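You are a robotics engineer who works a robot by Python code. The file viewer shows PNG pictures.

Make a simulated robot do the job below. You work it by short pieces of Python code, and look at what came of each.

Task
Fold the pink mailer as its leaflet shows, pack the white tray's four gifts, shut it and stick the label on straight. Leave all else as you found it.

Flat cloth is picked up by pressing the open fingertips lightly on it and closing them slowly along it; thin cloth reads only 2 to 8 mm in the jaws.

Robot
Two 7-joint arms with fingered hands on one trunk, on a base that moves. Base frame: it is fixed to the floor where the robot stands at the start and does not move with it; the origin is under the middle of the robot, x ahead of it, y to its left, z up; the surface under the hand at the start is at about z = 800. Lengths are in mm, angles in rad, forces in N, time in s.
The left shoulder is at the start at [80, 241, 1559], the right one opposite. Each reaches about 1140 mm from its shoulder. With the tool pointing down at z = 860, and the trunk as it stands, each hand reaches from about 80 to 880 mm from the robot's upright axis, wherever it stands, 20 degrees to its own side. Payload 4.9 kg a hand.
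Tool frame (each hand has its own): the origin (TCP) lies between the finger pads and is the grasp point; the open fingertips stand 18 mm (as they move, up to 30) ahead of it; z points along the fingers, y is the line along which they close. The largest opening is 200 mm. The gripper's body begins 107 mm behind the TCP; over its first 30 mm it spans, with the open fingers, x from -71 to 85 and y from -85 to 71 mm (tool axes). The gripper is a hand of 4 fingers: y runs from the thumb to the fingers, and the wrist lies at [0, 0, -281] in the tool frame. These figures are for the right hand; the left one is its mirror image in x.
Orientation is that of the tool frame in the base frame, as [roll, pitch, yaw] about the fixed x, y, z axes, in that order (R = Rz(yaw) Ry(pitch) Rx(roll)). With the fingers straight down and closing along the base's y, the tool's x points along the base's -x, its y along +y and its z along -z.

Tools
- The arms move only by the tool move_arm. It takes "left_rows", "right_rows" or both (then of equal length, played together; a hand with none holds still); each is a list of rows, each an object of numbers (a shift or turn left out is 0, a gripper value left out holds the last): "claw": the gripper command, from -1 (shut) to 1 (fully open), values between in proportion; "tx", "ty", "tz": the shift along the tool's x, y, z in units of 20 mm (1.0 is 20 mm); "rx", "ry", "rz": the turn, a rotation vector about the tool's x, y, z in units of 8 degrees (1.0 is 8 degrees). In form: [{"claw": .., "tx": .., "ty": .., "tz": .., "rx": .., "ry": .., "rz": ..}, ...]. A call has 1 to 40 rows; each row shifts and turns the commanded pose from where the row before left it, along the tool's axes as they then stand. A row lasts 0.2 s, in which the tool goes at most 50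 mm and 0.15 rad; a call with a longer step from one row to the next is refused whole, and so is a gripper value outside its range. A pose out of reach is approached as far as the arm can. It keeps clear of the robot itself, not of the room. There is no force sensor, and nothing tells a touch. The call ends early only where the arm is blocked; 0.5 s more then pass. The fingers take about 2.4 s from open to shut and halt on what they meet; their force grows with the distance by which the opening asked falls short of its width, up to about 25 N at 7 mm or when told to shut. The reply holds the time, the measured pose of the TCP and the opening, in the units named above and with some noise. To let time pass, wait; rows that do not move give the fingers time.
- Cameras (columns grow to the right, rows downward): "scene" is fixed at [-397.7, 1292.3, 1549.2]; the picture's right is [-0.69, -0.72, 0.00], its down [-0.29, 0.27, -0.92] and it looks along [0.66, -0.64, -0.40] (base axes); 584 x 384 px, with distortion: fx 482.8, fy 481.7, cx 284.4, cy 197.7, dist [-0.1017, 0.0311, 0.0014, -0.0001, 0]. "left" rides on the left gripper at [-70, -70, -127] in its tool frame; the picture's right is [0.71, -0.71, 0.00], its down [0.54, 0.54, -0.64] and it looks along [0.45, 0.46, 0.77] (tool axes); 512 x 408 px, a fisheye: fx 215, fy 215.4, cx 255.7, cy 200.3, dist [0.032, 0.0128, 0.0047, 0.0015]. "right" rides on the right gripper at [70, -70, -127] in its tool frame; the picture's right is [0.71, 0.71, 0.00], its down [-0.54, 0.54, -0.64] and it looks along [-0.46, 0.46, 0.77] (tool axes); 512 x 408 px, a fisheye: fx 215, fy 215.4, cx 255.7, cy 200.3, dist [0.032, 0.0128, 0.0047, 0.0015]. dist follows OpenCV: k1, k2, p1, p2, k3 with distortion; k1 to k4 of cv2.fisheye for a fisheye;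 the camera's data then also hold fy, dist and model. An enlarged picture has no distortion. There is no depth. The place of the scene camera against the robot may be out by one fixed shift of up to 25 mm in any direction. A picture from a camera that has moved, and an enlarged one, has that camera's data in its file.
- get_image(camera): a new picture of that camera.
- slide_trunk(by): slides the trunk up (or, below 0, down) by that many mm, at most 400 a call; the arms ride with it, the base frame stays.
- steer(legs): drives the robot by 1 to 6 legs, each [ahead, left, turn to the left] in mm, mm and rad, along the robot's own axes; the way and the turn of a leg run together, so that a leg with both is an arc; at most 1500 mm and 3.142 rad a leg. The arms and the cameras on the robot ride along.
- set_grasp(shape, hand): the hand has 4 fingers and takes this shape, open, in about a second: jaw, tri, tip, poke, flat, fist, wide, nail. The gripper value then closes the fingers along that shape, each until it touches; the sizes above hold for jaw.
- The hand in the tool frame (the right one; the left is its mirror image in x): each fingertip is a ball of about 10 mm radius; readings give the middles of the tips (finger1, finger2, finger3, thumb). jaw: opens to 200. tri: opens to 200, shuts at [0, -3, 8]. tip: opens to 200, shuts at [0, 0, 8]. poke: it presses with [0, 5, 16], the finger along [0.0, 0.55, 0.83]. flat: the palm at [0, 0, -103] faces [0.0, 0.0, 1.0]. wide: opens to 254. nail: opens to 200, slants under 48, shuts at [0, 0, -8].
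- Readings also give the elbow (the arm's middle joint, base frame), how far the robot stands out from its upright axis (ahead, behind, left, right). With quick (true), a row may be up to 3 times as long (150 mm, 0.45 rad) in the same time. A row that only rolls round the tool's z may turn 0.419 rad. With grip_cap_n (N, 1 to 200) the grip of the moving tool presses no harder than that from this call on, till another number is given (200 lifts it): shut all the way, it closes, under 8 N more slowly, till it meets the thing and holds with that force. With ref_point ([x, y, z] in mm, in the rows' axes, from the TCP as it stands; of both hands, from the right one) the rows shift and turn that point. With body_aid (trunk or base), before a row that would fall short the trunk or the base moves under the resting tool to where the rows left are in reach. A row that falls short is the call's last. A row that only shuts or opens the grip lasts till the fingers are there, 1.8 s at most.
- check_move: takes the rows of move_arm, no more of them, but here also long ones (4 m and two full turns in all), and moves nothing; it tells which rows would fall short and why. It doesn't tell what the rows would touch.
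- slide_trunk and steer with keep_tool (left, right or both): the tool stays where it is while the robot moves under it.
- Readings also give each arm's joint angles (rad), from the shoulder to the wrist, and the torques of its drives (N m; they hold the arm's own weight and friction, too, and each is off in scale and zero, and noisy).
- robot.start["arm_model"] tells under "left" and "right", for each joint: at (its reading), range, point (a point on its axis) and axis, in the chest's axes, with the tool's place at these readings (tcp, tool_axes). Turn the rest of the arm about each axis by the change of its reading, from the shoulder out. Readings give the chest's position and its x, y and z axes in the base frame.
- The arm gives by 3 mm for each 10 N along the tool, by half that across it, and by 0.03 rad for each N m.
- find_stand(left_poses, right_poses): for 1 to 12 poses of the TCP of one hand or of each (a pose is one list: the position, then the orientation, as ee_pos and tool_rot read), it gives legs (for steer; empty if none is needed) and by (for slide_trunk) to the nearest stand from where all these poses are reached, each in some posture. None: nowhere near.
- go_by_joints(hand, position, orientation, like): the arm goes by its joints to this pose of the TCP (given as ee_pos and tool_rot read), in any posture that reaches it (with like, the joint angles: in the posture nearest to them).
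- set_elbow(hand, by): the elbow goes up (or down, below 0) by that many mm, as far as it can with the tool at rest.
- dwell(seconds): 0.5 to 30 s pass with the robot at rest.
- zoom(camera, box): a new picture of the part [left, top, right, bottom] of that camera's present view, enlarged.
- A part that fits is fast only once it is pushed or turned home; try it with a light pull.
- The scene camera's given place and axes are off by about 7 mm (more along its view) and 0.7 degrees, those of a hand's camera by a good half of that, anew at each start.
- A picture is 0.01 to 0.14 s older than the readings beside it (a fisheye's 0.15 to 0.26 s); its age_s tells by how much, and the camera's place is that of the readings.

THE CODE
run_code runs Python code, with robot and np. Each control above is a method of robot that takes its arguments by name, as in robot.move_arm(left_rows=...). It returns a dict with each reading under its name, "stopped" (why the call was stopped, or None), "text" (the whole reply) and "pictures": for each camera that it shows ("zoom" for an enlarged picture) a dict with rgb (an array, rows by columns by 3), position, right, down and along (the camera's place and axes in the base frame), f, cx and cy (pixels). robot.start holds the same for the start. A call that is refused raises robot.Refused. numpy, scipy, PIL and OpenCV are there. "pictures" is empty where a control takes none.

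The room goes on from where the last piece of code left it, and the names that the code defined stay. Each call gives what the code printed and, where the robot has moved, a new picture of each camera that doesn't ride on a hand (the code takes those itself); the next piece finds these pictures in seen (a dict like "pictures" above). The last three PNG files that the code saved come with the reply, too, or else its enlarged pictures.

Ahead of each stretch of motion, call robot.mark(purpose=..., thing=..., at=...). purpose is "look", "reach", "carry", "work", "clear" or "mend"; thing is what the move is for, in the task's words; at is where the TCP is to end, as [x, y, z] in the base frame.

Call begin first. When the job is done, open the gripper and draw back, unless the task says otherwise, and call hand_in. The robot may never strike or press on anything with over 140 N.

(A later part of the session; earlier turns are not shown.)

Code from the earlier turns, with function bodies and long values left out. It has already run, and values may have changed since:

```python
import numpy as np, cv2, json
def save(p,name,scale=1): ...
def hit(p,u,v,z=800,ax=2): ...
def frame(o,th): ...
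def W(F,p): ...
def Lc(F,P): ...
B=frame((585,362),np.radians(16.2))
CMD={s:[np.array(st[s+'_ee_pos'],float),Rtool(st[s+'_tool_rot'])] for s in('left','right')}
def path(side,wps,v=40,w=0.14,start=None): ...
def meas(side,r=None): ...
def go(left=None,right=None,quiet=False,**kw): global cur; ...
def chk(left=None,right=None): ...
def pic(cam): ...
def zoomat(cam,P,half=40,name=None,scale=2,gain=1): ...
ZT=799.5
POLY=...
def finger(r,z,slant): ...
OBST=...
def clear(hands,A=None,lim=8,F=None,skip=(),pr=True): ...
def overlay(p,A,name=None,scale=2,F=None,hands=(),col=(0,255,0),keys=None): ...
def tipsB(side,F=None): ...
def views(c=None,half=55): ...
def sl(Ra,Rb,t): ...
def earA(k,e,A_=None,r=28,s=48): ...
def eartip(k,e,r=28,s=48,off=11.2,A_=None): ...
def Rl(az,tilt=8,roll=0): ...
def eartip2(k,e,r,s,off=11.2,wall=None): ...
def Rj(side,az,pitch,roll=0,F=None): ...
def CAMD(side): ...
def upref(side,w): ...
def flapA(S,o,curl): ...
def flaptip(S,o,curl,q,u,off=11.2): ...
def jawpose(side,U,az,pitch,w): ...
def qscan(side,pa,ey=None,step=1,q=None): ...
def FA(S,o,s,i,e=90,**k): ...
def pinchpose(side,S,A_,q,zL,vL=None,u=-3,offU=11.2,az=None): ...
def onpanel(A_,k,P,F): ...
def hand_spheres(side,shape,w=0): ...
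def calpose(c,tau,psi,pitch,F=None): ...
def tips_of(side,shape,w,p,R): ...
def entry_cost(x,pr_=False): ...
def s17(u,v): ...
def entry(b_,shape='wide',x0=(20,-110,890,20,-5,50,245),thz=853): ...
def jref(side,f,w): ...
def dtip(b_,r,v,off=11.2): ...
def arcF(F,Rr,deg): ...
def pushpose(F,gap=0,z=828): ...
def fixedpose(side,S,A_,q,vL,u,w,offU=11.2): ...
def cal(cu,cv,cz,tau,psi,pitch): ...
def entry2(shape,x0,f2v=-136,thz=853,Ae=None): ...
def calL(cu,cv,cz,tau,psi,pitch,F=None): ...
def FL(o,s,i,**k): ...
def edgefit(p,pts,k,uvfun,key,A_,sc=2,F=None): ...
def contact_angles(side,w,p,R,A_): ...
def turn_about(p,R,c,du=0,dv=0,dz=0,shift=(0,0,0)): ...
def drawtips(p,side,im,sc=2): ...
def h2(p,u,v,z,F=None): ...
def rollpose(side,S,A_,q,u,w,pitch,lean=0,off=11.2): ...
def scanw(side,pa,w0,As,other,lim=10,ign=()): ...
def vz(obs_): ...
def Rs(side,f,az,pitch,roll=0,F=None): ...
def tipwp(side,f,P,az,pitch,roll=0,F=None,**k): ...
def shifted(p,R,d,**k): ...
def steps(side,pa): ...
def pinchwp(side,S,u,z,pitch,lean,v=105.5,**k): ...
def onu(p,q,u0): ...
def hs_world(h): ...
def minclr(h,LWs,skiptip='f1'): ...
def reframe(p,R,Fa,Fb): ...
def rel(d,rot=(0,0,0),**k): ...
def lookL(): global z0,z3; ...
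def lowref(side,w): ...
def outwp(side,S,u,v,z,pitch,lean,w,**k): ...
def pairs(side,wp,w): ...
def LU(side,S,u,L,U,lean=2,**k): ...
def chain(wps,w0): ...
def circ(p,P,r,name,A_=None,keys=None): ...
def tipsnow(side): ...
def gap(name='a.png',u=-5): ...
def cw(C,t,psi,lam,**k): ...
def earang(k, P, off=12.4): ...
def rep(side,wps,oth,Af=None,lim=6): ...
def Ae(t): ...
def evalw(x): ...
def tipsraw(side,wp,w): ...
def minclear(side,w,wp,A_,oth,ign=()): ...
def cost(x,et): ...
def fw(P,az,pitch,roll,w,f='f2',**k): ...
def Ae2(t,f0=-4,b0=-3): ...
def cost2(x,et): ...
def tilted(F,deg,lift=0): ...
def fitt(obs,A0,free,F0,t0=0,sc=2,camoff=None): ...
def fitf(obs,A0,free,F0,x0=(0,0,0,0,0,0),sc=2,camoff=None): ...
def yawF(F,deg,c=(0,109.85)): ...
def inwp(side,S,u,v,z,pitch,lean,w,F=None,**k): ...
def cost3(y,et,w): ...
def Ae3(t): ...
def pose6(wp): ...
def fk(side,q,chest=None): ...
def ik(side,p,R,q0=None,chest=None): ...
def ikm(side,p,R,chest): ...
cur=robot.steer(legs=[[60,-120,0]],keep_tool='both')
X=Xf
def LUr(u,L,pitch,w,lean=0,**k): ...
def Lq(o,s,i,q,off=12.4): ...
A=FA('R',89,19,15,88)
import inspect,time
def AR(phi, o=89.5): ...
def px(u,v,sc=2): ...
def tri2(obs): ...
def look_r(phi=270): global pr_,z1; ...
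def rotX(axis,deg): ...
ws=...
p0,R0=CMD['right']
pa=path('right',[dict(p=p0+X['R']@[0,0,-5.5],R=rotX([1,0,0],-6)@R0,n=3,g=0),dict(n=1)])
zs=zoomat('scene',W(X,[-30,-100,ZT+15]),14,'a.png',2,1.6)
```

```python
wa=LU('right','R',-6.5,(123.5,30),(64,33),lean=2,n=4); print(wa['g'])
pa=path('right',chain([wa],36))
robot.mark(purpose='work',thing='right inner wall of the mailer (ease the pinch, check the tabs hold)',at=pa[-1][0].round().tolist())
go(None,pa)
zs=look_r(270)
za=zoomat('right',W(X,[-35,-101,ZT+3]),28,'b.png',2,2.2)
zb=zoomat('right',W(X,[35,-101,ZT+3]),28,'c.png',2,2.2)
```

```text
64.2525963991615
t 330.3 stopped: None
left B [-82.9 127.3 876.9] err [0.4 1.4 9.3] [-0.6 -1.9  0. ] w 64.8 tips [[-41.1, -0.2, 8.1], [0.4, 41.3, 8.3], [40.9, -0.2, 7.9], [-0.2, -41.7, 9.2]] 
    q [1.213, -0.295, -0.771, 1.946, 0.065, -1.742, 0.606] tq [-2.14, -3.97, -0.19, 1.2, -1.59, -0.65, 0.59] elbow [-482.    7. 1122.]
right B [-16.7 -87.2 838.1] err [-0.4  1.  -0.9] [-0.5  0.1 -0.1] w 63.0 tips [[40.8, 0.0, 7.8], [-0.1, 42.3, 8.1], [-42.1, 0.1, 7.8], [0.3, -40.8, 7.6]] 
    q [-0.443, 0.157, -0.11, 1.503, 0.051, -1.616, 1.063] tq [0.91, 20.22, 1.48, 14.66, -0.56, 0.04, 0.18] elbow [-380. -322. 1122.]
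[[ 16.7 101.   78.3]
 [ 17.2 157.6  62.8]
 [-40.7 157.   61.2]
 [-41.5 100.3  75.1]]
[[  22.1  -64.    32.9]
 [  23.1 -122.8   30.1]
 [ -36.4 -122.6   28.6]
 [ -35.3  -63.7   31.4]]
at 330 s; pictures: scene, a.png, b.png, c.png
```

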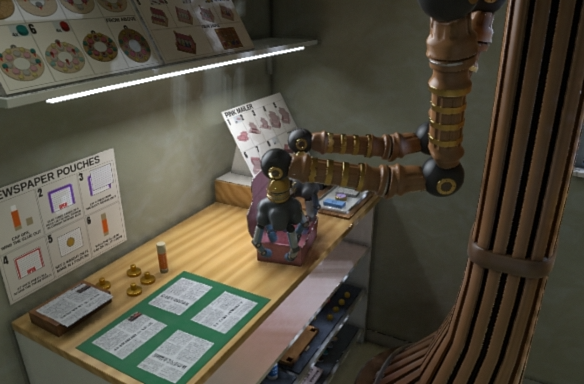

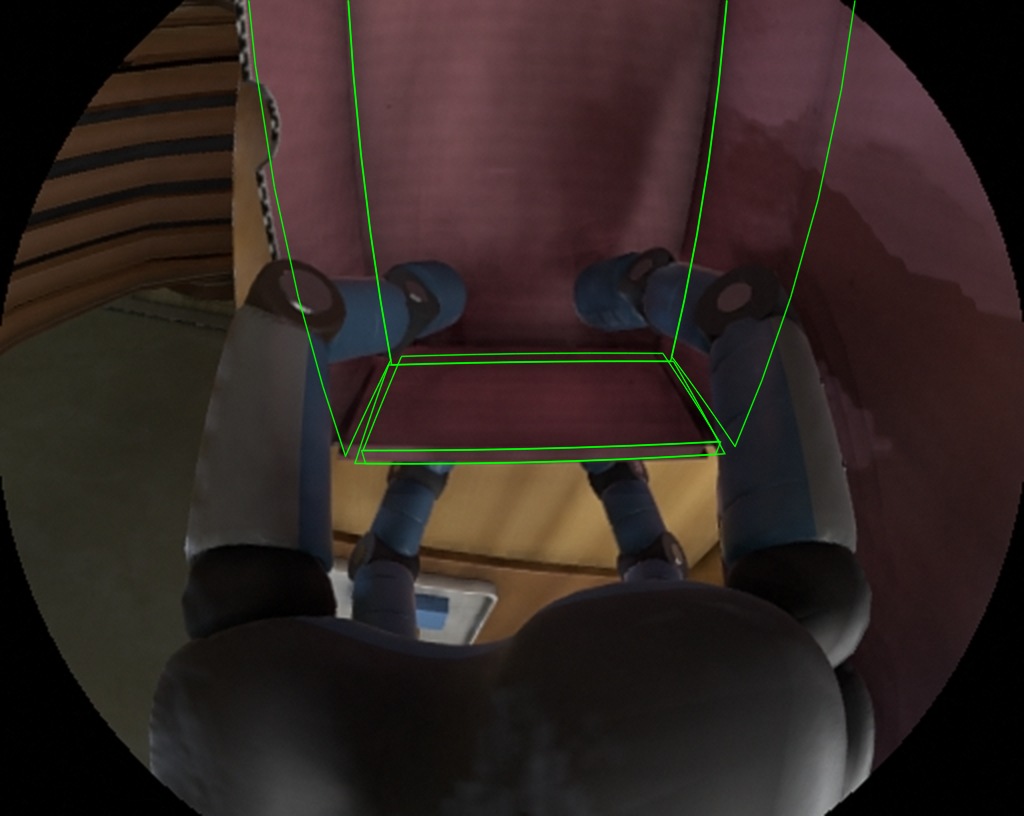

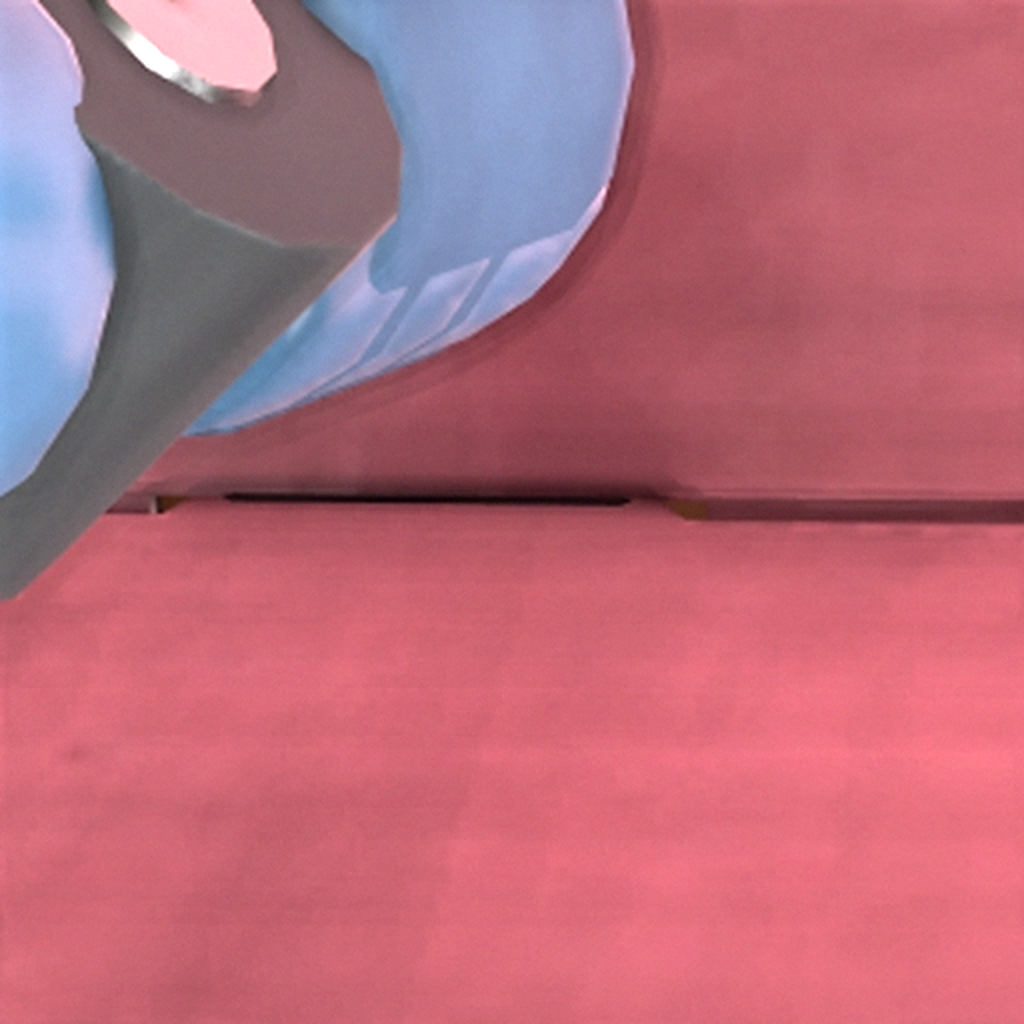

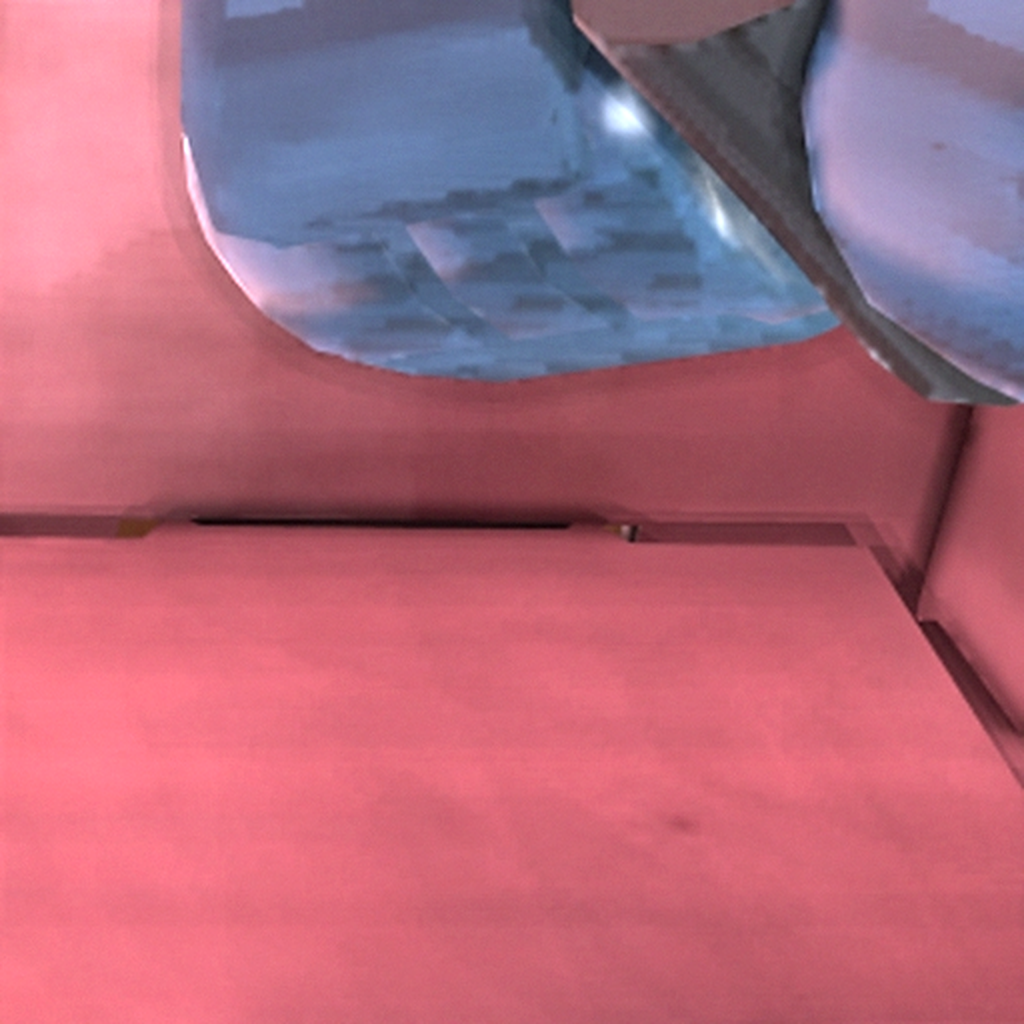

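```python
w1=inwp('right','R',-10,70,70,88,1.0,64,n=2)
w2=inwp('right','R',-13,88,85,88,0.5,64,n=1)
w3=inwp('right','R',-13,100.5,83,88,0.5,64,n=1)
w4=inwp('right','R',-13,100.5,66,88,0.5,64,n=3)
pa=path('right',[w1,w2,w3,w4,dict(n=1)])
scanw('right',pa,64,AR(270),('left','jaw',64,*meas('left')),lim=6)
chk(None,pa)
```

```text
0 64 []
1 64 [(28.6, 'cam', 'cam')]
2 64 []
3 64 []
4 64 [(1.9, 'r:th.tip', 'iR'), (1.9, 'r:th.tip', 'sR'), (4.2, 'r:th.tip', 'oR'), (5.4, 'r:th.tip', 'eFR')]
5 64 [(-3.6, 'r:th.tip', 'iR'), (-3.6, 'r:th.tip', 'sR'), (0.0, 'r:th.tip', 'oR'), (0.3, 'r:th.tip', 'eFR')]
6 64 [(-8.3, 'r:th.tip', 'iR'), (-8.3, 'r:th.tip', 'sR'), (-3.9, 'r:th.tip', 'eFR'), (-2.3, 'r:th.tip', 'oR'), (1.7, 'r:f1.tip', 'eBR')]
7 64 [(-8.3, 'r:th.tip', 'iR'), (-8.3, 'r:th.tip', 'sR'), (-3.9, 'r:th.tip', 'eFR'), (-2.3, 'r:th.tip', 'oR'), (1.7, 'r:f1.tip', 'eBR')]
every row is in reach
right fingertips at the last pose, as now bent (base frame): [[617.0, 279.0, 865.0], [649.0, 229.0, 863.0], [599.0, 198.0, 862.0], [568.0, 248.0, 864.0]]
at 330 s; pictures: scene
```

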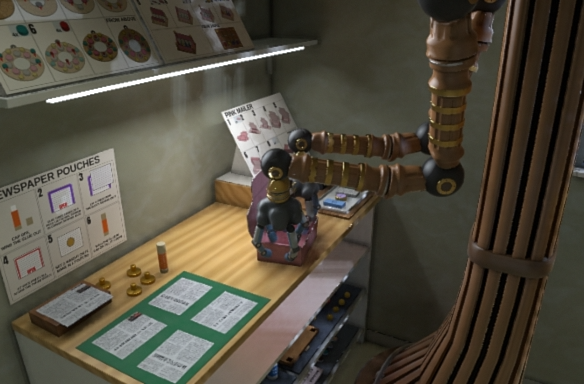

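```python
robot.mark(purpose='work',thing='right double wall of the mailer (press its top down till the tabs click)',at=pa[-1][0].round().tolist())
go(None,pa)
print(tipsB('right')-[0,0,ZT])
pr_=pic('right')
overlay(pr_,AR(270),'a.png',F=X,keys=['oR','sR','iR','f','b','base'])
za=zoomat('right',W(X,[-35,-101,ZT+3]),28,'b.png',2,2.2)
zb=zoomat('right',W(X,[35,-101,ZT+3]),28,'c.png',2,2.2)
```

```text
t 332.4 stopped: None
left B [-83.2 126.9 876.5] err [0.1 1.1 8.9] [-0.6 -2.1 -0.1] w 64.3 tips [[-42.8, 0.3, 9.2], [0.4, 41.3, 8.3], [40.9, -0.2, 7.9], [-0.2, -41.7, 9.2]] 
    q [1.213, -0.293, -0.773, 1.944, 0.065, -1.74, 0.606] tq [-1.36, -4.54, 0.92, 1.53, -1.82, -0.77, 0.48] elbow [-482.    7. 1122.]
right B [ -12.3 -123.7  882.2] err [0.1 1.1 9.7] [0.9 0.9 0.6] w 66.8 tips [[36.7, 0.2, 5.2], [0.4, 33.5, 5.2], [-33.2, -0.8, 5.1], [0.2, -40.1, 5.3]] 
    q [-0.394, 0.152, -0.082, 1.609, 0.068, -1.754, 0.986] tq [3.7, 11.76, 3.53, 6.32, -3.34, 1.61, 0.11] elbow [-376. -328. 1122.]
[[  13.2 -103.1   78.9]
 [  11.5 -152.3   76.2]
 [ -36.5 -152.2   76.4]
 [ -41.2 -100.9   79. ]]
at 332 s; pictures: scene, a.png, b.png, c.png
```

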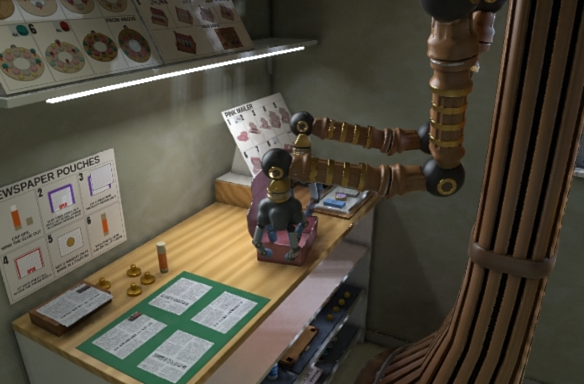

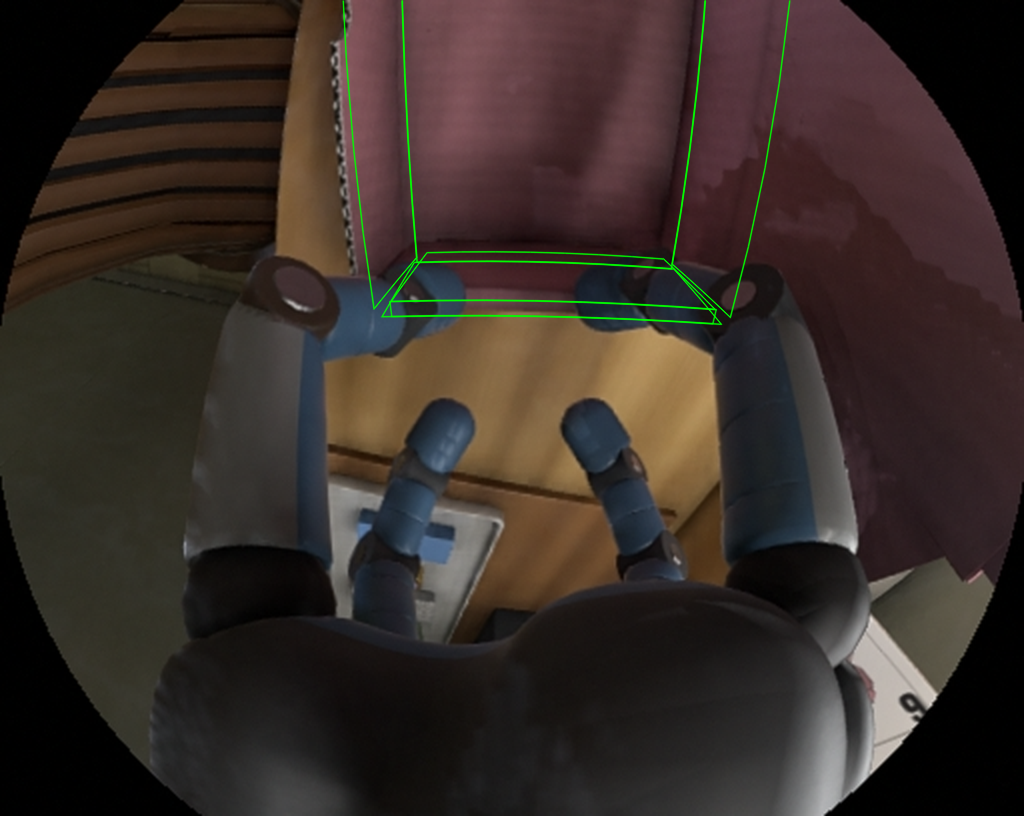

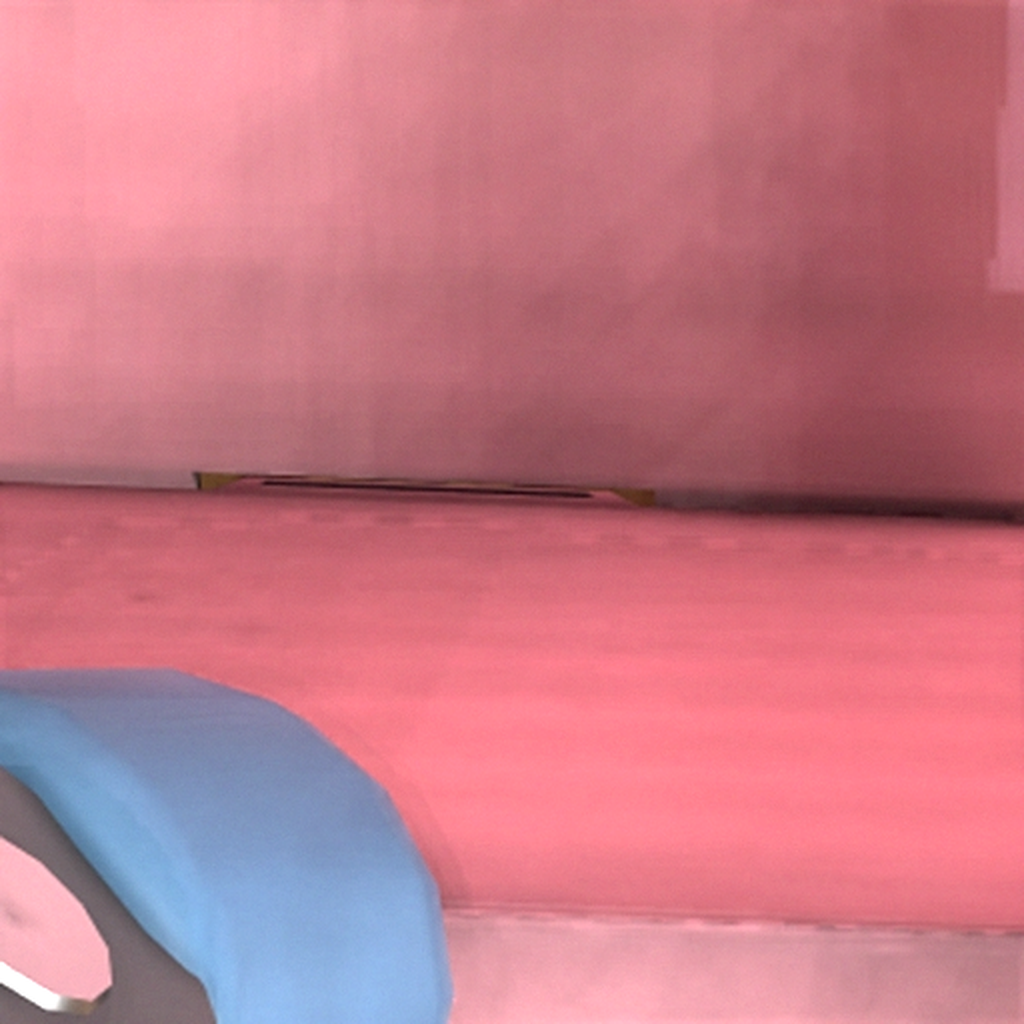

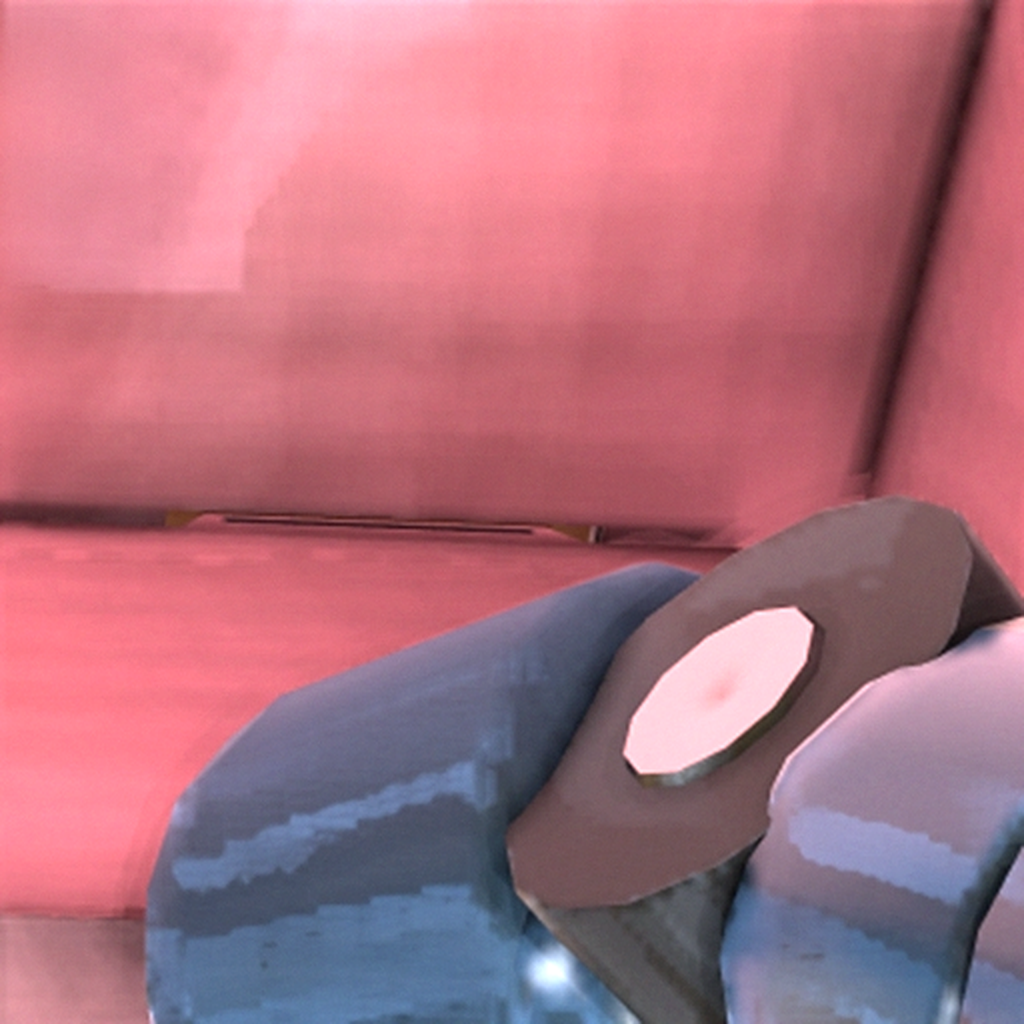

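```python
za=zoomat('left',W(X,[-35,101,ZT+3]),28,'a.png',2,2.2)
print(cur['text'][:200])
zs=zoomat('scene',W(X,[0,-100,ZT+30]),24,'b.png',2,1.5)
zt=zoomat('scene',W(B,[-40,-430,830]),36,'c.png',2,1.2)
```

```text
time: 332.4
left_ee_pos: [469.7, 460.7, 876.5]
left_tool_rot: [-2.981, 0.215, 2.925]
left_grip_width: 64.3
left_shape: jaw
left_fingertips: [[-42.8, 0.3, 9.2], [0.4, 41.3, 8.3], [40.9, -0.2, 7.9], [-0
at 332 s; pictures: a.png, b.png, c.png
```

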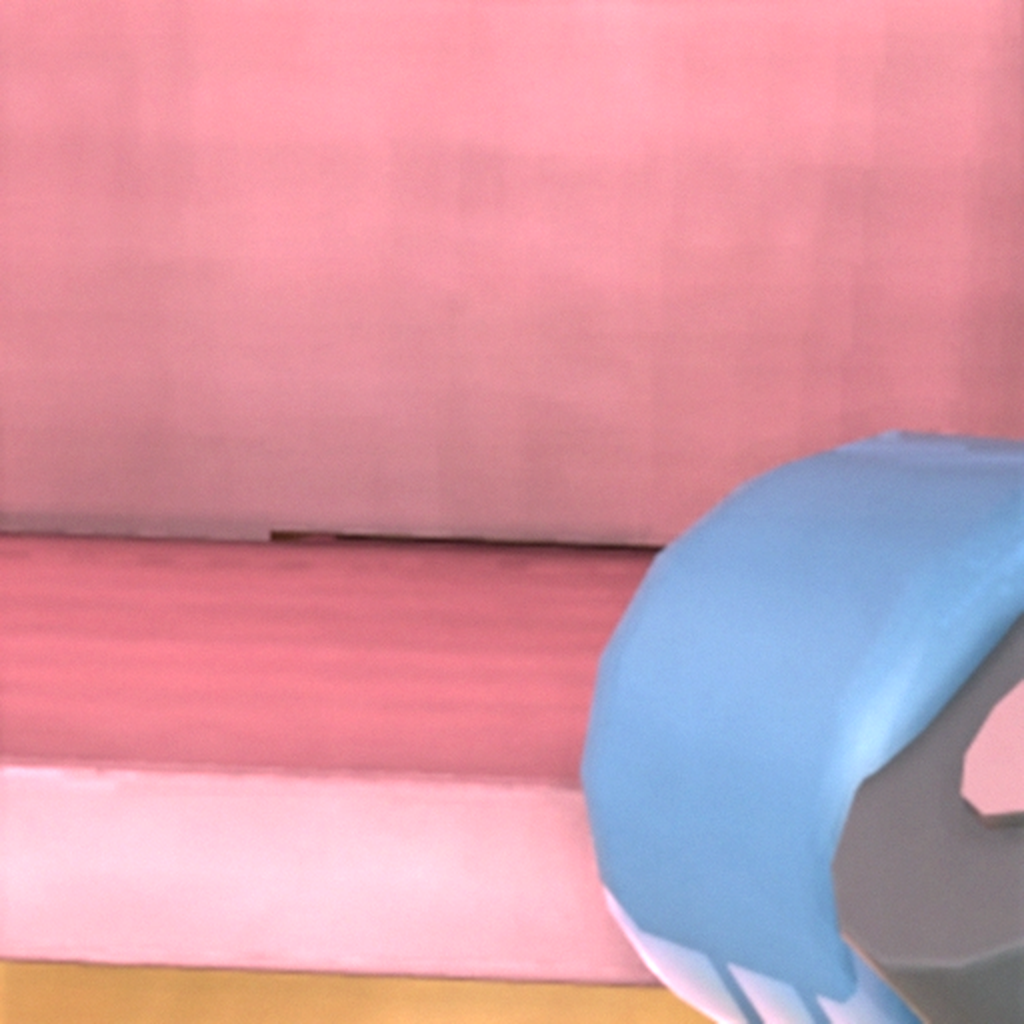

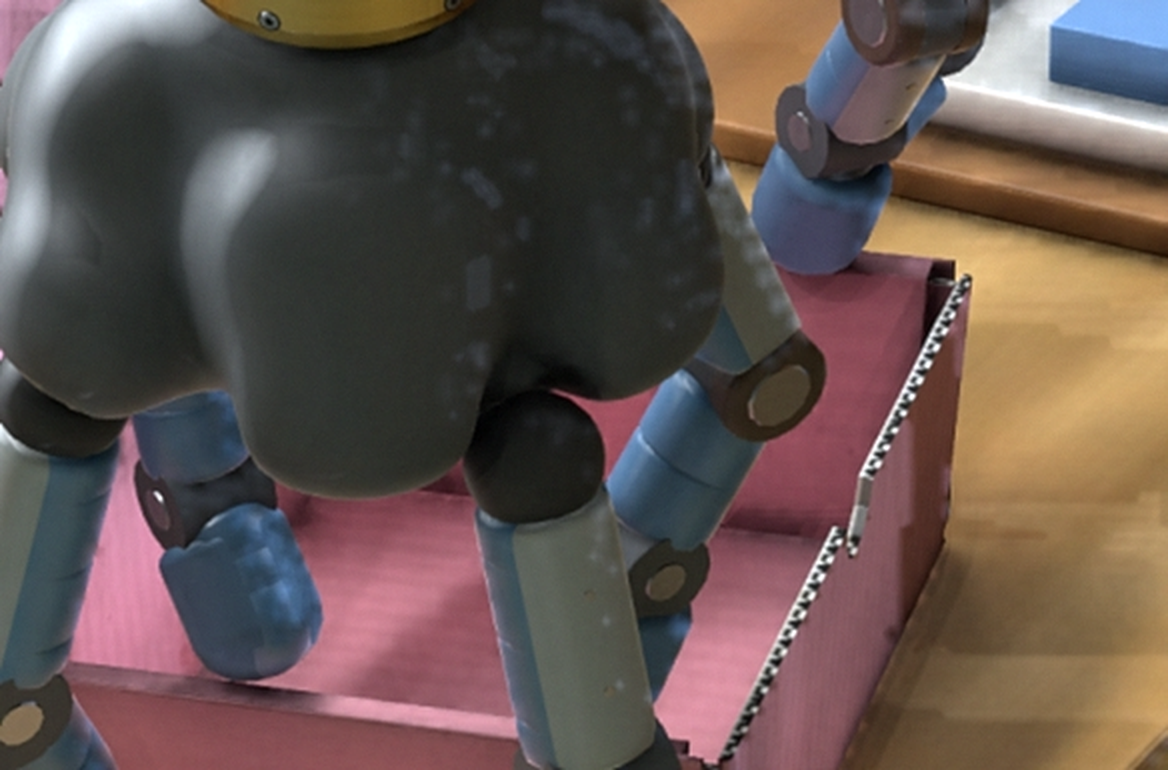

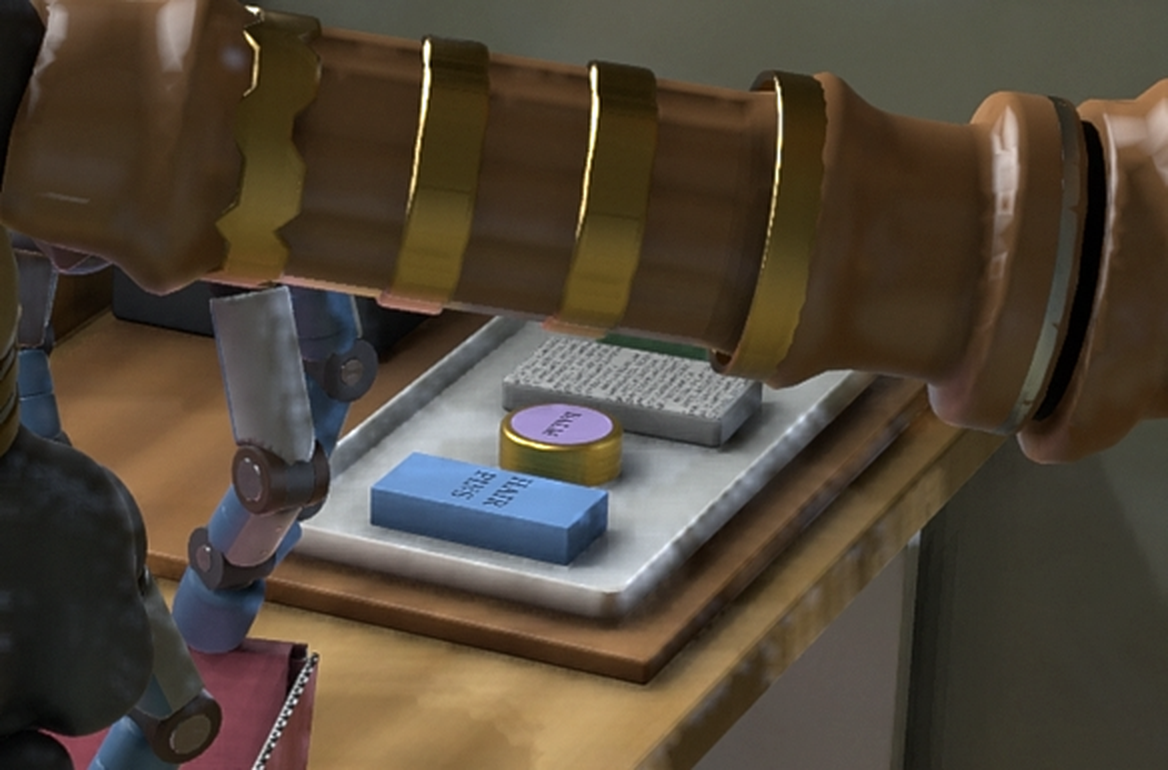

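```python
A.update(oR=90,sR=90,iR=90,eFR=90,eBR=90)
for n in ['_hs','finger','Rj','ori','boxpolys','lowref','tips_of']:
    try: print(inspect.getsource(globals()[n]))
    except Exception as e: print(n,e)
for w in (25,40,50,60,70,80,90,100,120):
    print(w,np.round(finger(w/2+10),1).tolist())
print(OBST)
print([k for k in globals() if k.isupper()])
```

```text
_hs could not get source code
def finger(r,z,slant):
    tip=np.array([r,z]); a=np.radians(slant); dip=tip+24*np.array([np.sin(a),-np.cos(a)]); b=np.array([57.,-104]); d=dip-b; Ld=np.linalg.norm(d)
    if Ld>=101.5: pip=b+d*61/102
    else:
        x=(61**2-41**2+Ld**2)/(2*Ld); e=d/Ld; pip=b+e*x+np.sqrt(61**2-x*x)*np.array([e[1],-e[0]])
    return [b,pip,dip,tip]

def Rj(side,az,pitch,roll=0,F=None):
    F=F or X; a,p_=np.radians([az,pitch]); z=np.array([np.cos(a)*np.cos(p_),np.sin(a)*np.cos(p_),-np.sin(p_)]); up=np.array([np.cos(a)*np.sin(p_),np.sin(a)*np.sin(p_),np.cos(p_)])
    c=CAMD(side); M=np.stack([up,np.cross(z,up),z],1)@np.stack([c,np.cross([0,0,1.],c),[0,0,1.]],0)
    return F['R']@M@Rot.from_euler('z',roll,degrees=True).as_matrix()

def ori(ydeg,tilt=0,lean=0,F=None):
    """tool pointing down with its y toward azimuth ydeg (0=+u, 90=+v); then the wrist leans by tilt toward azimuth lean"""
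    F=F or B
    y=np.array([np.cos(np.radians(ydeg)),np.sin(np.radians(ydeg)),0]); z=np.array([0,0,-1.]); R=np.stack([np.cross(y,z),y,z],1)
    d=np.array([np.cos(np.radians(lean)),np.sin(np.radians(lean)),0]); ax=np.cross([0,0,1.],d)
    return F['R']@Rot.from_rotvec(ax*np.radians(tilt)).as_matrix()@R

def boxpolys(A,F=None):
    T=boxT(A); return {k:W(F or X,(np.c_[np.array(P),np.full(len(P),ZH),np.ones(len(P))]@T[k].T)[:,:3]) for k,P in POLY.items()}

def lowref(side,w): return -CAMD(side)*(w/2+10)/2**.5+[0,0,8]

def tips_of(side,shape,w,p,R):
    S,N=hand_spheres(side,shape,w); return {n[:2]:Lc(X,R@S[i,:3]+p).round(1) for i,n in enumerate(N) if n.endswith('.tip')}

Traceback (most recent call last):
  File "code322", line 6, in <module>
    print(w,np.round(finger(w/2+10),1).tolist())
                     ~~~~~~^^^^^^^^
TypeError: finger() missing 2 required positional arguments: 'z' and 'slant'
at 332 s; pictures: none, as the robot has not moved
```

```python
for w in (25,40,50,60,70,80,90,100,120):
    S,N=hand_spheres('right','jaw',w)
    idx=[i for i,n in enumerate(N) if n.startswith('f2')]
    print(w,[(N[i][3:],S[i,1].round(),S[i,2].round(),S[i,3]) for i in (idx[4],idx[9],idx[14])])
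S,N=hand_spheres('right','jaw',60)
print([(n,s.round().tolist()) for n,s in zip(N,S) if '.' not in n][:40])
print({k:np.round(v,1).tolist() for k,v in POLY.items() if k in('lid','t','dL','dR','f','b')})
print(OBST)
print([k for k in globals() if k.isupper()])
```

```text
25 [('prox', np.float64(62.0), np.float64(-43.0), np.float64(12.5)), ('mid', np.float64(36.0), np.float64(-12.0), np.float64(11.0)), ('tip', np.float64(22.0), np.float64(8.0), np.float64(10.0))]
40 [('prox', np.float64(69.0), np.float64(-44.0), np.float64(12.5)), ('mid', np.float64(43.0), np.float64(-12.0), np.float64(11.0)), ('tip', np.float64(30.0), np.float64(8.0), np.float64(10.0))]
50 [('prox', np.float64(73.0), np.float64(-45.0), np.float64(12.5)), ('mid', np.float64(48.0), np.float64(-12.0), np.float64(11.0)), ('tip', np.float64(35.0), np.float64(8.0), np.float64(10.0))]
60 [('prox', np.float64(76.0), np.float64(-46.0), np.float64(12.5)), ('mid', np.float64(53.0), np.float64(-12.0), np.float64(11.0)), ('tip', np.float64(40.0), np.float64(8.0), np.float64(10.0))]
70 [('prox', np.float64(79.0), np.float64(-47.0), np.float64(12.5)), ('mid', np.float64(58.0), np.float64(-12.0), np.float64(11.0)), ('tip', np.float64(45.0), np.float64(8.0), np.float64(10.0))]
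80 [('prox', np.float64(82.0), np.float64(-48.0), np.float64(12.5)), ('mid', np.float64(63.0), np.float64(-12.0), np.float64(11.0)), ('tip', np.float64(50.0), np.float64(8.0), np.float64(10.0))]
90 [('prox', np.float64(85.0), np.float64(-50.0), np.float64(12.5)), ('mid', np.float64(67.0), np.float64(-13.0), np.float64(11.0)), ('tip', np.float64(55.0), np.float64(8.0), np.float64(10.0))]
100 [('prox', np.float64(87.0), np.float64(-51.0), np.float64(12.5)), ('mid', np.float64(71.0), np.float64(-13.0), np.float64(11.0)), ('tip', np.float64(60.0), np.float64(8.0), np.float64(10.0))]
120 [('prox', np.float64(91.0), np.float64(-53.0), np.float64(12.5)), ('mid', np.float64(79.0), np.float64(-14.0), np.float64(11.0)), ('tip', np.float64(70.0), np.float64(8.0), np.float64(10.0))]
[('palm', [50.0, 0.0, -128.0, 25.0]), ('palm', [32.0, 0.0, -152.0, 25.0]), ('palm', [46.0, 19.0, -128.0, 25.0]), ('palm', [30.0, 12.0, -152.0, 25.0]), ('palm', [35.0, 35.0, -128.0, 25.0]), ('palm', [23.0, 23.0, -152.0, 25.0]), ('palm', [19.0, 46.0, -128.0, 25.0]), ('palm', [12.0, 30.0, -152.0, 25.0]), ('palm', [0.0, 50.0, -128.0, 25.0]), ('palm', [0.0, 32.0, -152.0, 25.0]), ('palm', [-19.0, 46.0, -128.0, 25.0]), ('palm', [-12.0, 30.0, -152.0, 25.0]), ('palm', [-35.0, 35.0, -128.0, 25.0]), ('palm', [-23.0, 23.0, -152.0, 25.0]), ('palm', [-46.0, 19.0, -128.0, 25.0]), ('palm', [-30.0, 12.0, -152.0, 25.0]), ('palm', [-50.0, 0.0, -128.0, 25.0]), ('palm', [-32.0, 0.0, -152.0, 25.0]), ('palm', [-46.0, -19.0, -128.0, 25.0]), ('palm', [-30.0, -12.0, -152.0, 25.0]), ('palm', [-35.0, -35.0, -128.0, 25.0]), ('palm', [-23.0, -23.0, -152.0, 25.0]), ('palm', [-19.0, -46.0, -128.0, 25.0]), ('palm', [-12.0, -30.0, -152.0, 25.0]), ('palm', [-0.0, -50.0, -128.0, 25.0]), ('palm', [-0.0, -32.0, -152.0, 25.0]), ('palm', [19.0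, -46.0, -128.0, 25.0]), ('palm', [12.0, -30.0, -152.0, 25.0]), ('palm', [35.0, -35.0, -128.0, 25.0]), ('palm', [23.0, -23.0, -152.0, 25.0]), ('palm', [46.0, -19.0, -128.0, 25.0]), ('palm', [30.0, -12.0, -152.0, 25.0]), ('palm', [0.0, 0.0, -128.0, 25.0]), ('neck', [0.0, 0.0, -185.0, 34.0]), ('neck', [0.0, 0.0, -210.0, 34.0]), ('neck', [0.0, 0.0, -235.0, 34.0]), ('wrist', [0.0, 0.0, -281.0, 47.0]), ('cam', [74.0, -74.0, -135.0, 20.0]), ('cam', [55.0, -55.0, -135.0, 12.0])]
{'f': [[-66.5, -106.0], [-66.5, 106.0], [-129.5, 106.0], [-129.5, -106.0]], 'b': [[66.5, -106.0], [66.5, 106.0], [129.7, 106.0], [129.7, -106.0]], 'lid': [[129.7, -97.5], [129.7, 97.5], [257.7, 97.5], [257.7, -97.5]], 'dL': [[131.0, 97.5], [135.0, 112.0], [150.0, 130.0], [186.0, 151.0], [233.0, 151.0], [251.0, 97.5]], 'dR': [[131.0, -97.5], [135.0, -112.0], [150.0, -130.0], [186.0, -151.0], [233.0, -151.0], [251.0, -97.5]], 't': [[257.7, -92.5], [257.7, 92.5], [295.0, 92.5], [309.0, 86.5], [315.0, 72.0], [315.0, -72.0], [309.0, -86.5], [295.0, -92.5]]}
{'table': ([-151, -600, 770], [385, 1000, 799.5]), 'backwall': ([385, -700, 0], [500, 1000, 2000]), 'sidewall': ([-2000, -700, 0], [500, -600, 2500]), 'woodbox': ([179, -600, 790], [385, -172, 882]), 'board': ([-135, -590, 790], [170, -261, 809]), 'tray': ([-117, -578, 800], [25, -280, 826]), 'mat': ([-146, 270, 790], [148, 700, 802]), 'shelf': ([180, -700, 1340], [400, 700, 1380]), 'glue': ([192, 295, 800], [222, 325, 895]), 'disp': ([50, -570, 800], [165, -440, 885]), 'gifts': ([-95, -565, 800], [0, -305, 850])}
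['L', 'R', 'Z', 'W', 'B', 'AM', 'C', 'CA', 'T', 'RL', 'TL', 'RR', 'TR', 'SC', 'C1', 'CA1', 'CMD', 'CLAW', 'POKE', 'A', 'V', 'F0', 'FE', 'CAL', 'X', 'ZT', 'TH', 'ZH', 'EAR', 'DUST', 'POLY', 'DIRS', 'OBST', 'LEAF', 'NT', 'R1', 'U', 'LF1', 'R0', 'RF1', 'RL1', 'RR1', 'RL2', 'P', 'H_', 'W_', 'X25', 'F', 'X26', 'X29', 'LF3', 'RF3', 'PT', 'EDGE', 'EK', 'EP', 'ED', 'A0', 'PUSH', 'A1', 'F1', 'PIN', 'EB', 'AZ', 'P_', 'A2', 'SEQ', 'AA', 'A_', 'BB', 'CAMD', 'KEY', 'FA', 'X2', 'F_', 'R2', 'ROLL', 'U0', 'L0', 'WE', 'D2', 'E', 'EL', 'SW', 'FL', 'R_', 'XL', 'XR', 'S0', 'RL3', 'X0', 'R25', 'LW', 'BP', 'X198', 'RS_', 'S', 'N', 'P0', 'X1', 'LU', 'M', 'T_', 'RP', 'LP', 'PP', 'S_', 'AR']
at 332 s; pictures: none, as the robot has not moved
```

```python
def XP(u,v,z): return W(X,[u,v,ZT+z])
pl0,Rl0=CMD['left']; pr0,Rr0=CMD['right']
pl=path('left',[dict(p=pl0+[0,0,32],R=Rl0,n=2),dict(p=XP(-5,170,135),R=Rj('left',-90,50),n=4),dict(p=XP(10,215,140),R=Rj('left',-90,10),n=5,g=57)])
Rg=Rj('right',90,90,0,B)
pr=path('right',[dict(p=pr0+[0,0,35],R=Rr0,n=2),dict(p=W(B,[-30,-215,950]),R=Rj('right',90,90,0,frame(B['o'],B['th']+np.radians(8))),n=3,g=80),dict(p=W(B,[-47,-330,935]),R=Rg,n=4,g=80)])
print(steps('left',pl)); print(steps('right',pr))
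scanw('left',pl,64,A,('right','jaw',64,*pr[3][:2]),lim=12)
scanw('right',pr,64,A,('left','jaw',64,*pl[3][:2]),lim=12)
chk(pl,pr)
```

```text
[(16, np.float64(0.0)), (16, np.float64(0.0)), (13, np.float64(6.5)), (13, np.float64(6.5)), (13, np.float64(6.5)), (13, np.float64(6.5)), (10, np.float64(8.0)), (10, np.float64(8.0)), (10, np.float64(8.0)), (10, np.float64(8.0)), (10, np.float64(8.0))]
[(18, np.float64(0.0)), (18, np.float64(0.0)), (34, np.float64(2.7)), (34, np.float64(2.7)), (34, np.float64(2.7)), (29, np.float64(2.0)), (29, np.float64(2.0)), (29, np.float64(2.0)), (29, np.float64(2.0))]
0 64 [(7.9, 'l:th.tip', 'iL'), (7.9, 'l:th.tip', 'sL'), (9.9, 'l:th.tip', 'oL'), (11.4, 'l:th.tip', 'eFL')]
1 64 []
2 64 []
3 64 []
4 64 []
5 64 []
6 57 []
7 57 []
8 57 []
9 57 []
10 57 []
0 64 [(7.7, 'r:th.tip', 'iR'), (7.7, 'r:th.tip', 'sR'), (9.4, 'r:th.tip', 'oR'), (11.1, 'r:th.tip', 'eFR')]
1 64 []
2 80 []
3 80 []
4 80 []
5 80 []
6 80 []
7 80 []
8 80 []
every row is in reach
left fingertips at the last pose, as now bent (base frame): [[478.0, 548.0, 967.0], [470.0, 556.0, 909.0], [421.0, 526.0, 909.0], [426.0, 517.0, 967.0]]
right fingertips at the last pose, as now bent (base frame): [[650.0, 64.0, 930.0], [662.0, 16.0, 930.0], [617.0, 3.0, 930.0], [598.0, 51.0, 929.0]]
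at 332 s; pictures: scene
```

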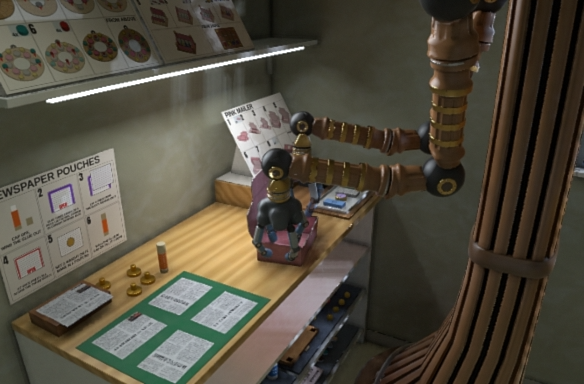

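```python
robot.mark(purpose='reach',thing='first gift on the white tray (hair pins); left hand to the dust flap',at=pr[-1][0].round().tolist())
go(pl,pr)
g1=pic('right'); save(g1,'a.png',2)
pl_=pic('left'); overlay(pl_,A,'b.png',F=X)
zt=zoomat('scene',W(B,[-40,-430,830]),36,'c.png',2,1.2)
```

```text
t 341.2 stopped: None
left B [-84.3 214.9 938.4] err [-0.   1.1 -1.1] [-0.2 -0.1 -0.2] w 57.5 tips [[-38.0, 0.6, 8.3], [0.0, 37.8, 8.8], [38.4, 0.0, 7.8], [-0.6, -37.8, 8.0]] 
    q [-1.229, -0.339, 1.669, 1.241, 1.677, -1.778, 0.457] tq [-1.69, -13.47, 5.94, 10.12, 1.84, -0.98, 0.41] elbow [-484.  267. 1141.]
right B [ -45.7 -329.1  935.3] err [1.3 0.9 0.3] [-0.1  0.1  0.2] w 79.9 tips [[50.1, 0.1, 8.3], [0.4, 50.2, 8.0], [-50.4, 0.2, 8.3], [0.0, -49.4, 7.4]] 
    q [-0.192, -0.031, 0.094, 1.962, 0.003, -1.929, 0.88] tq [0.53, 13.48, 1.11, 15.22, -0.62, -0.2, 0.19] elbow [-446. -372. 1110.]
at 341 s; pictures: scene, a.png, b.png, c.png
```

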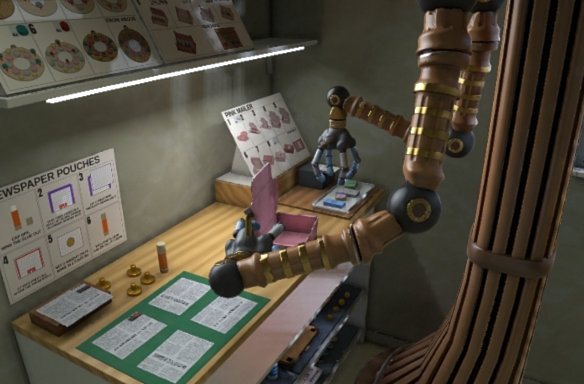

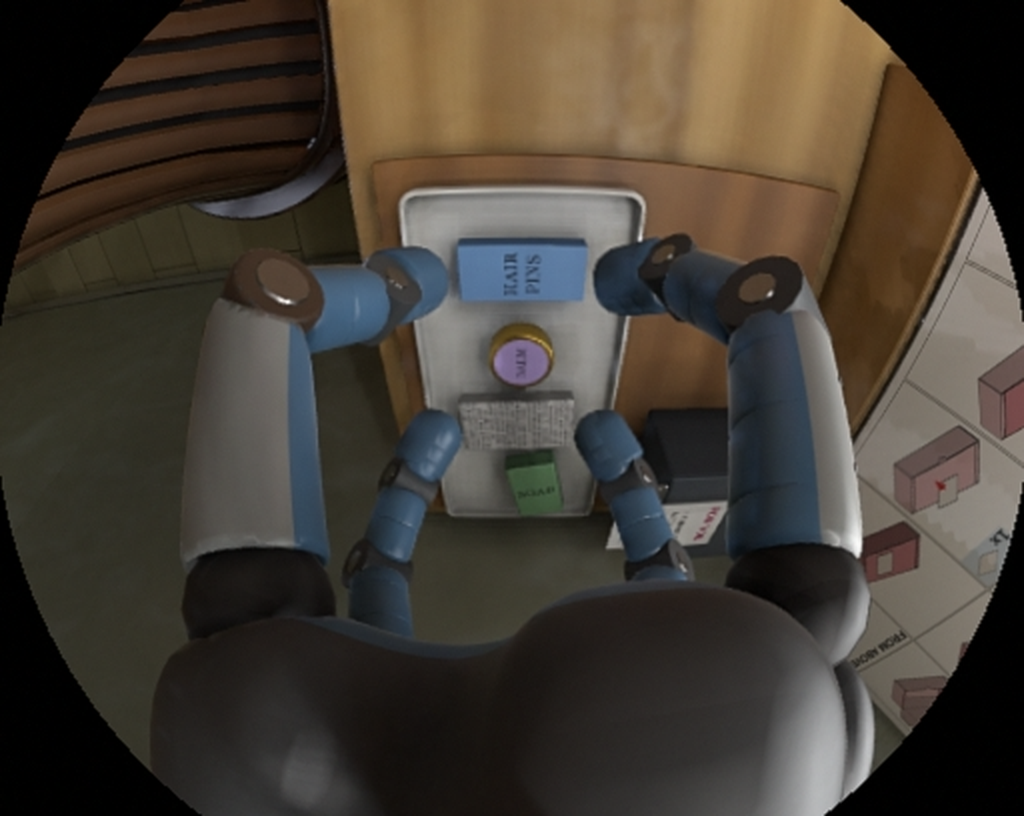

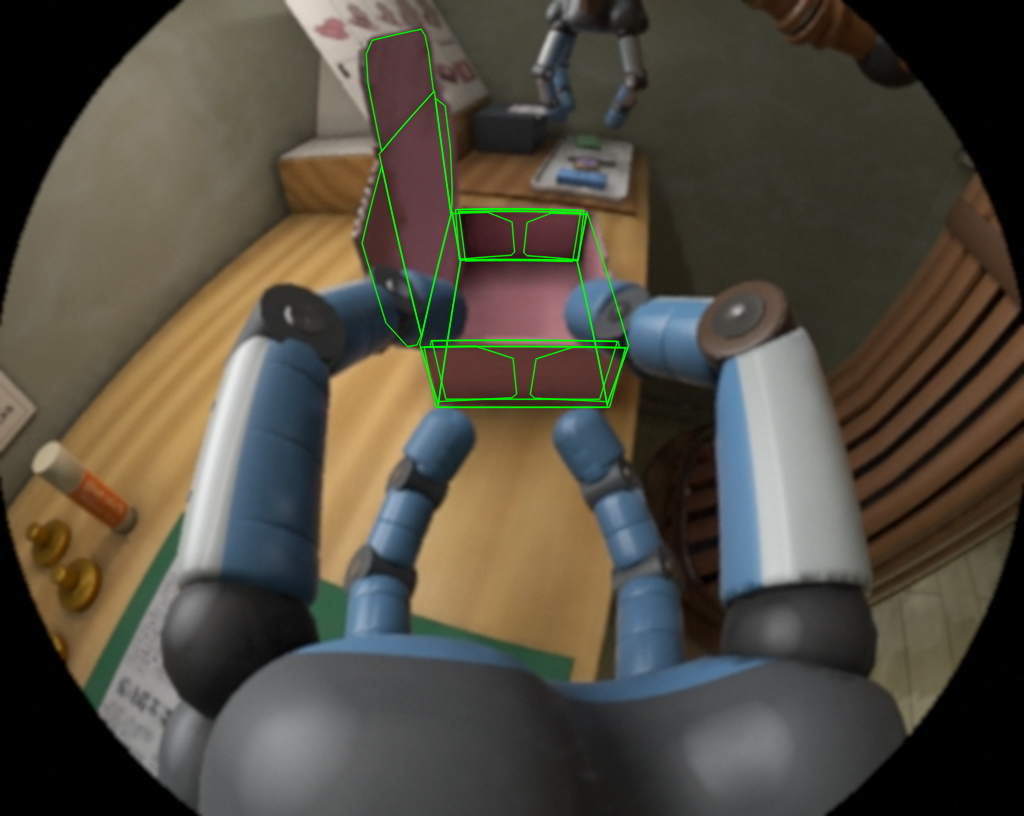

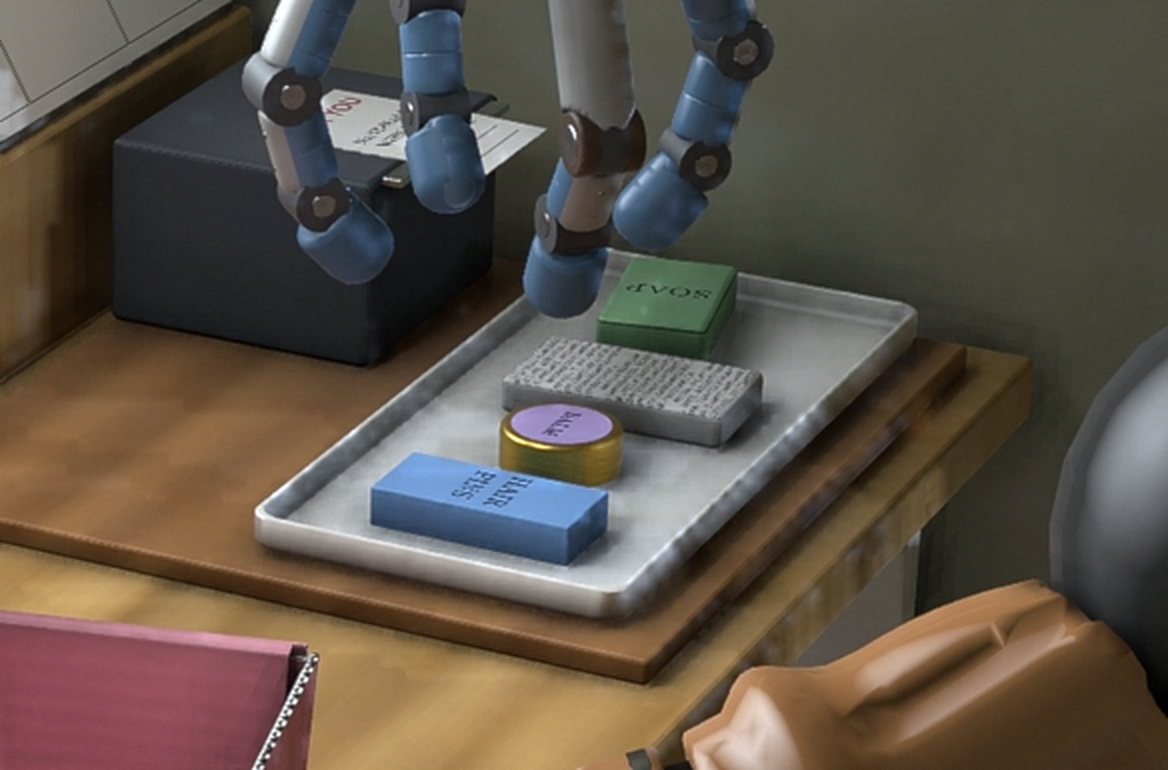

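```python
gz1=zoomat('right',W(B,[-47,-360,828]),50,'a.png',2,1.2)
gz2=zoomat('right',W(B,[-40,-490,828]),45,'b.png',2,1.4)
gz3=zoomat('right',W(B,[60,-520,870]),50,'c.png',2,1.4)
```

```text
at 341 s; pictures: a.png, b.png, c.png
```

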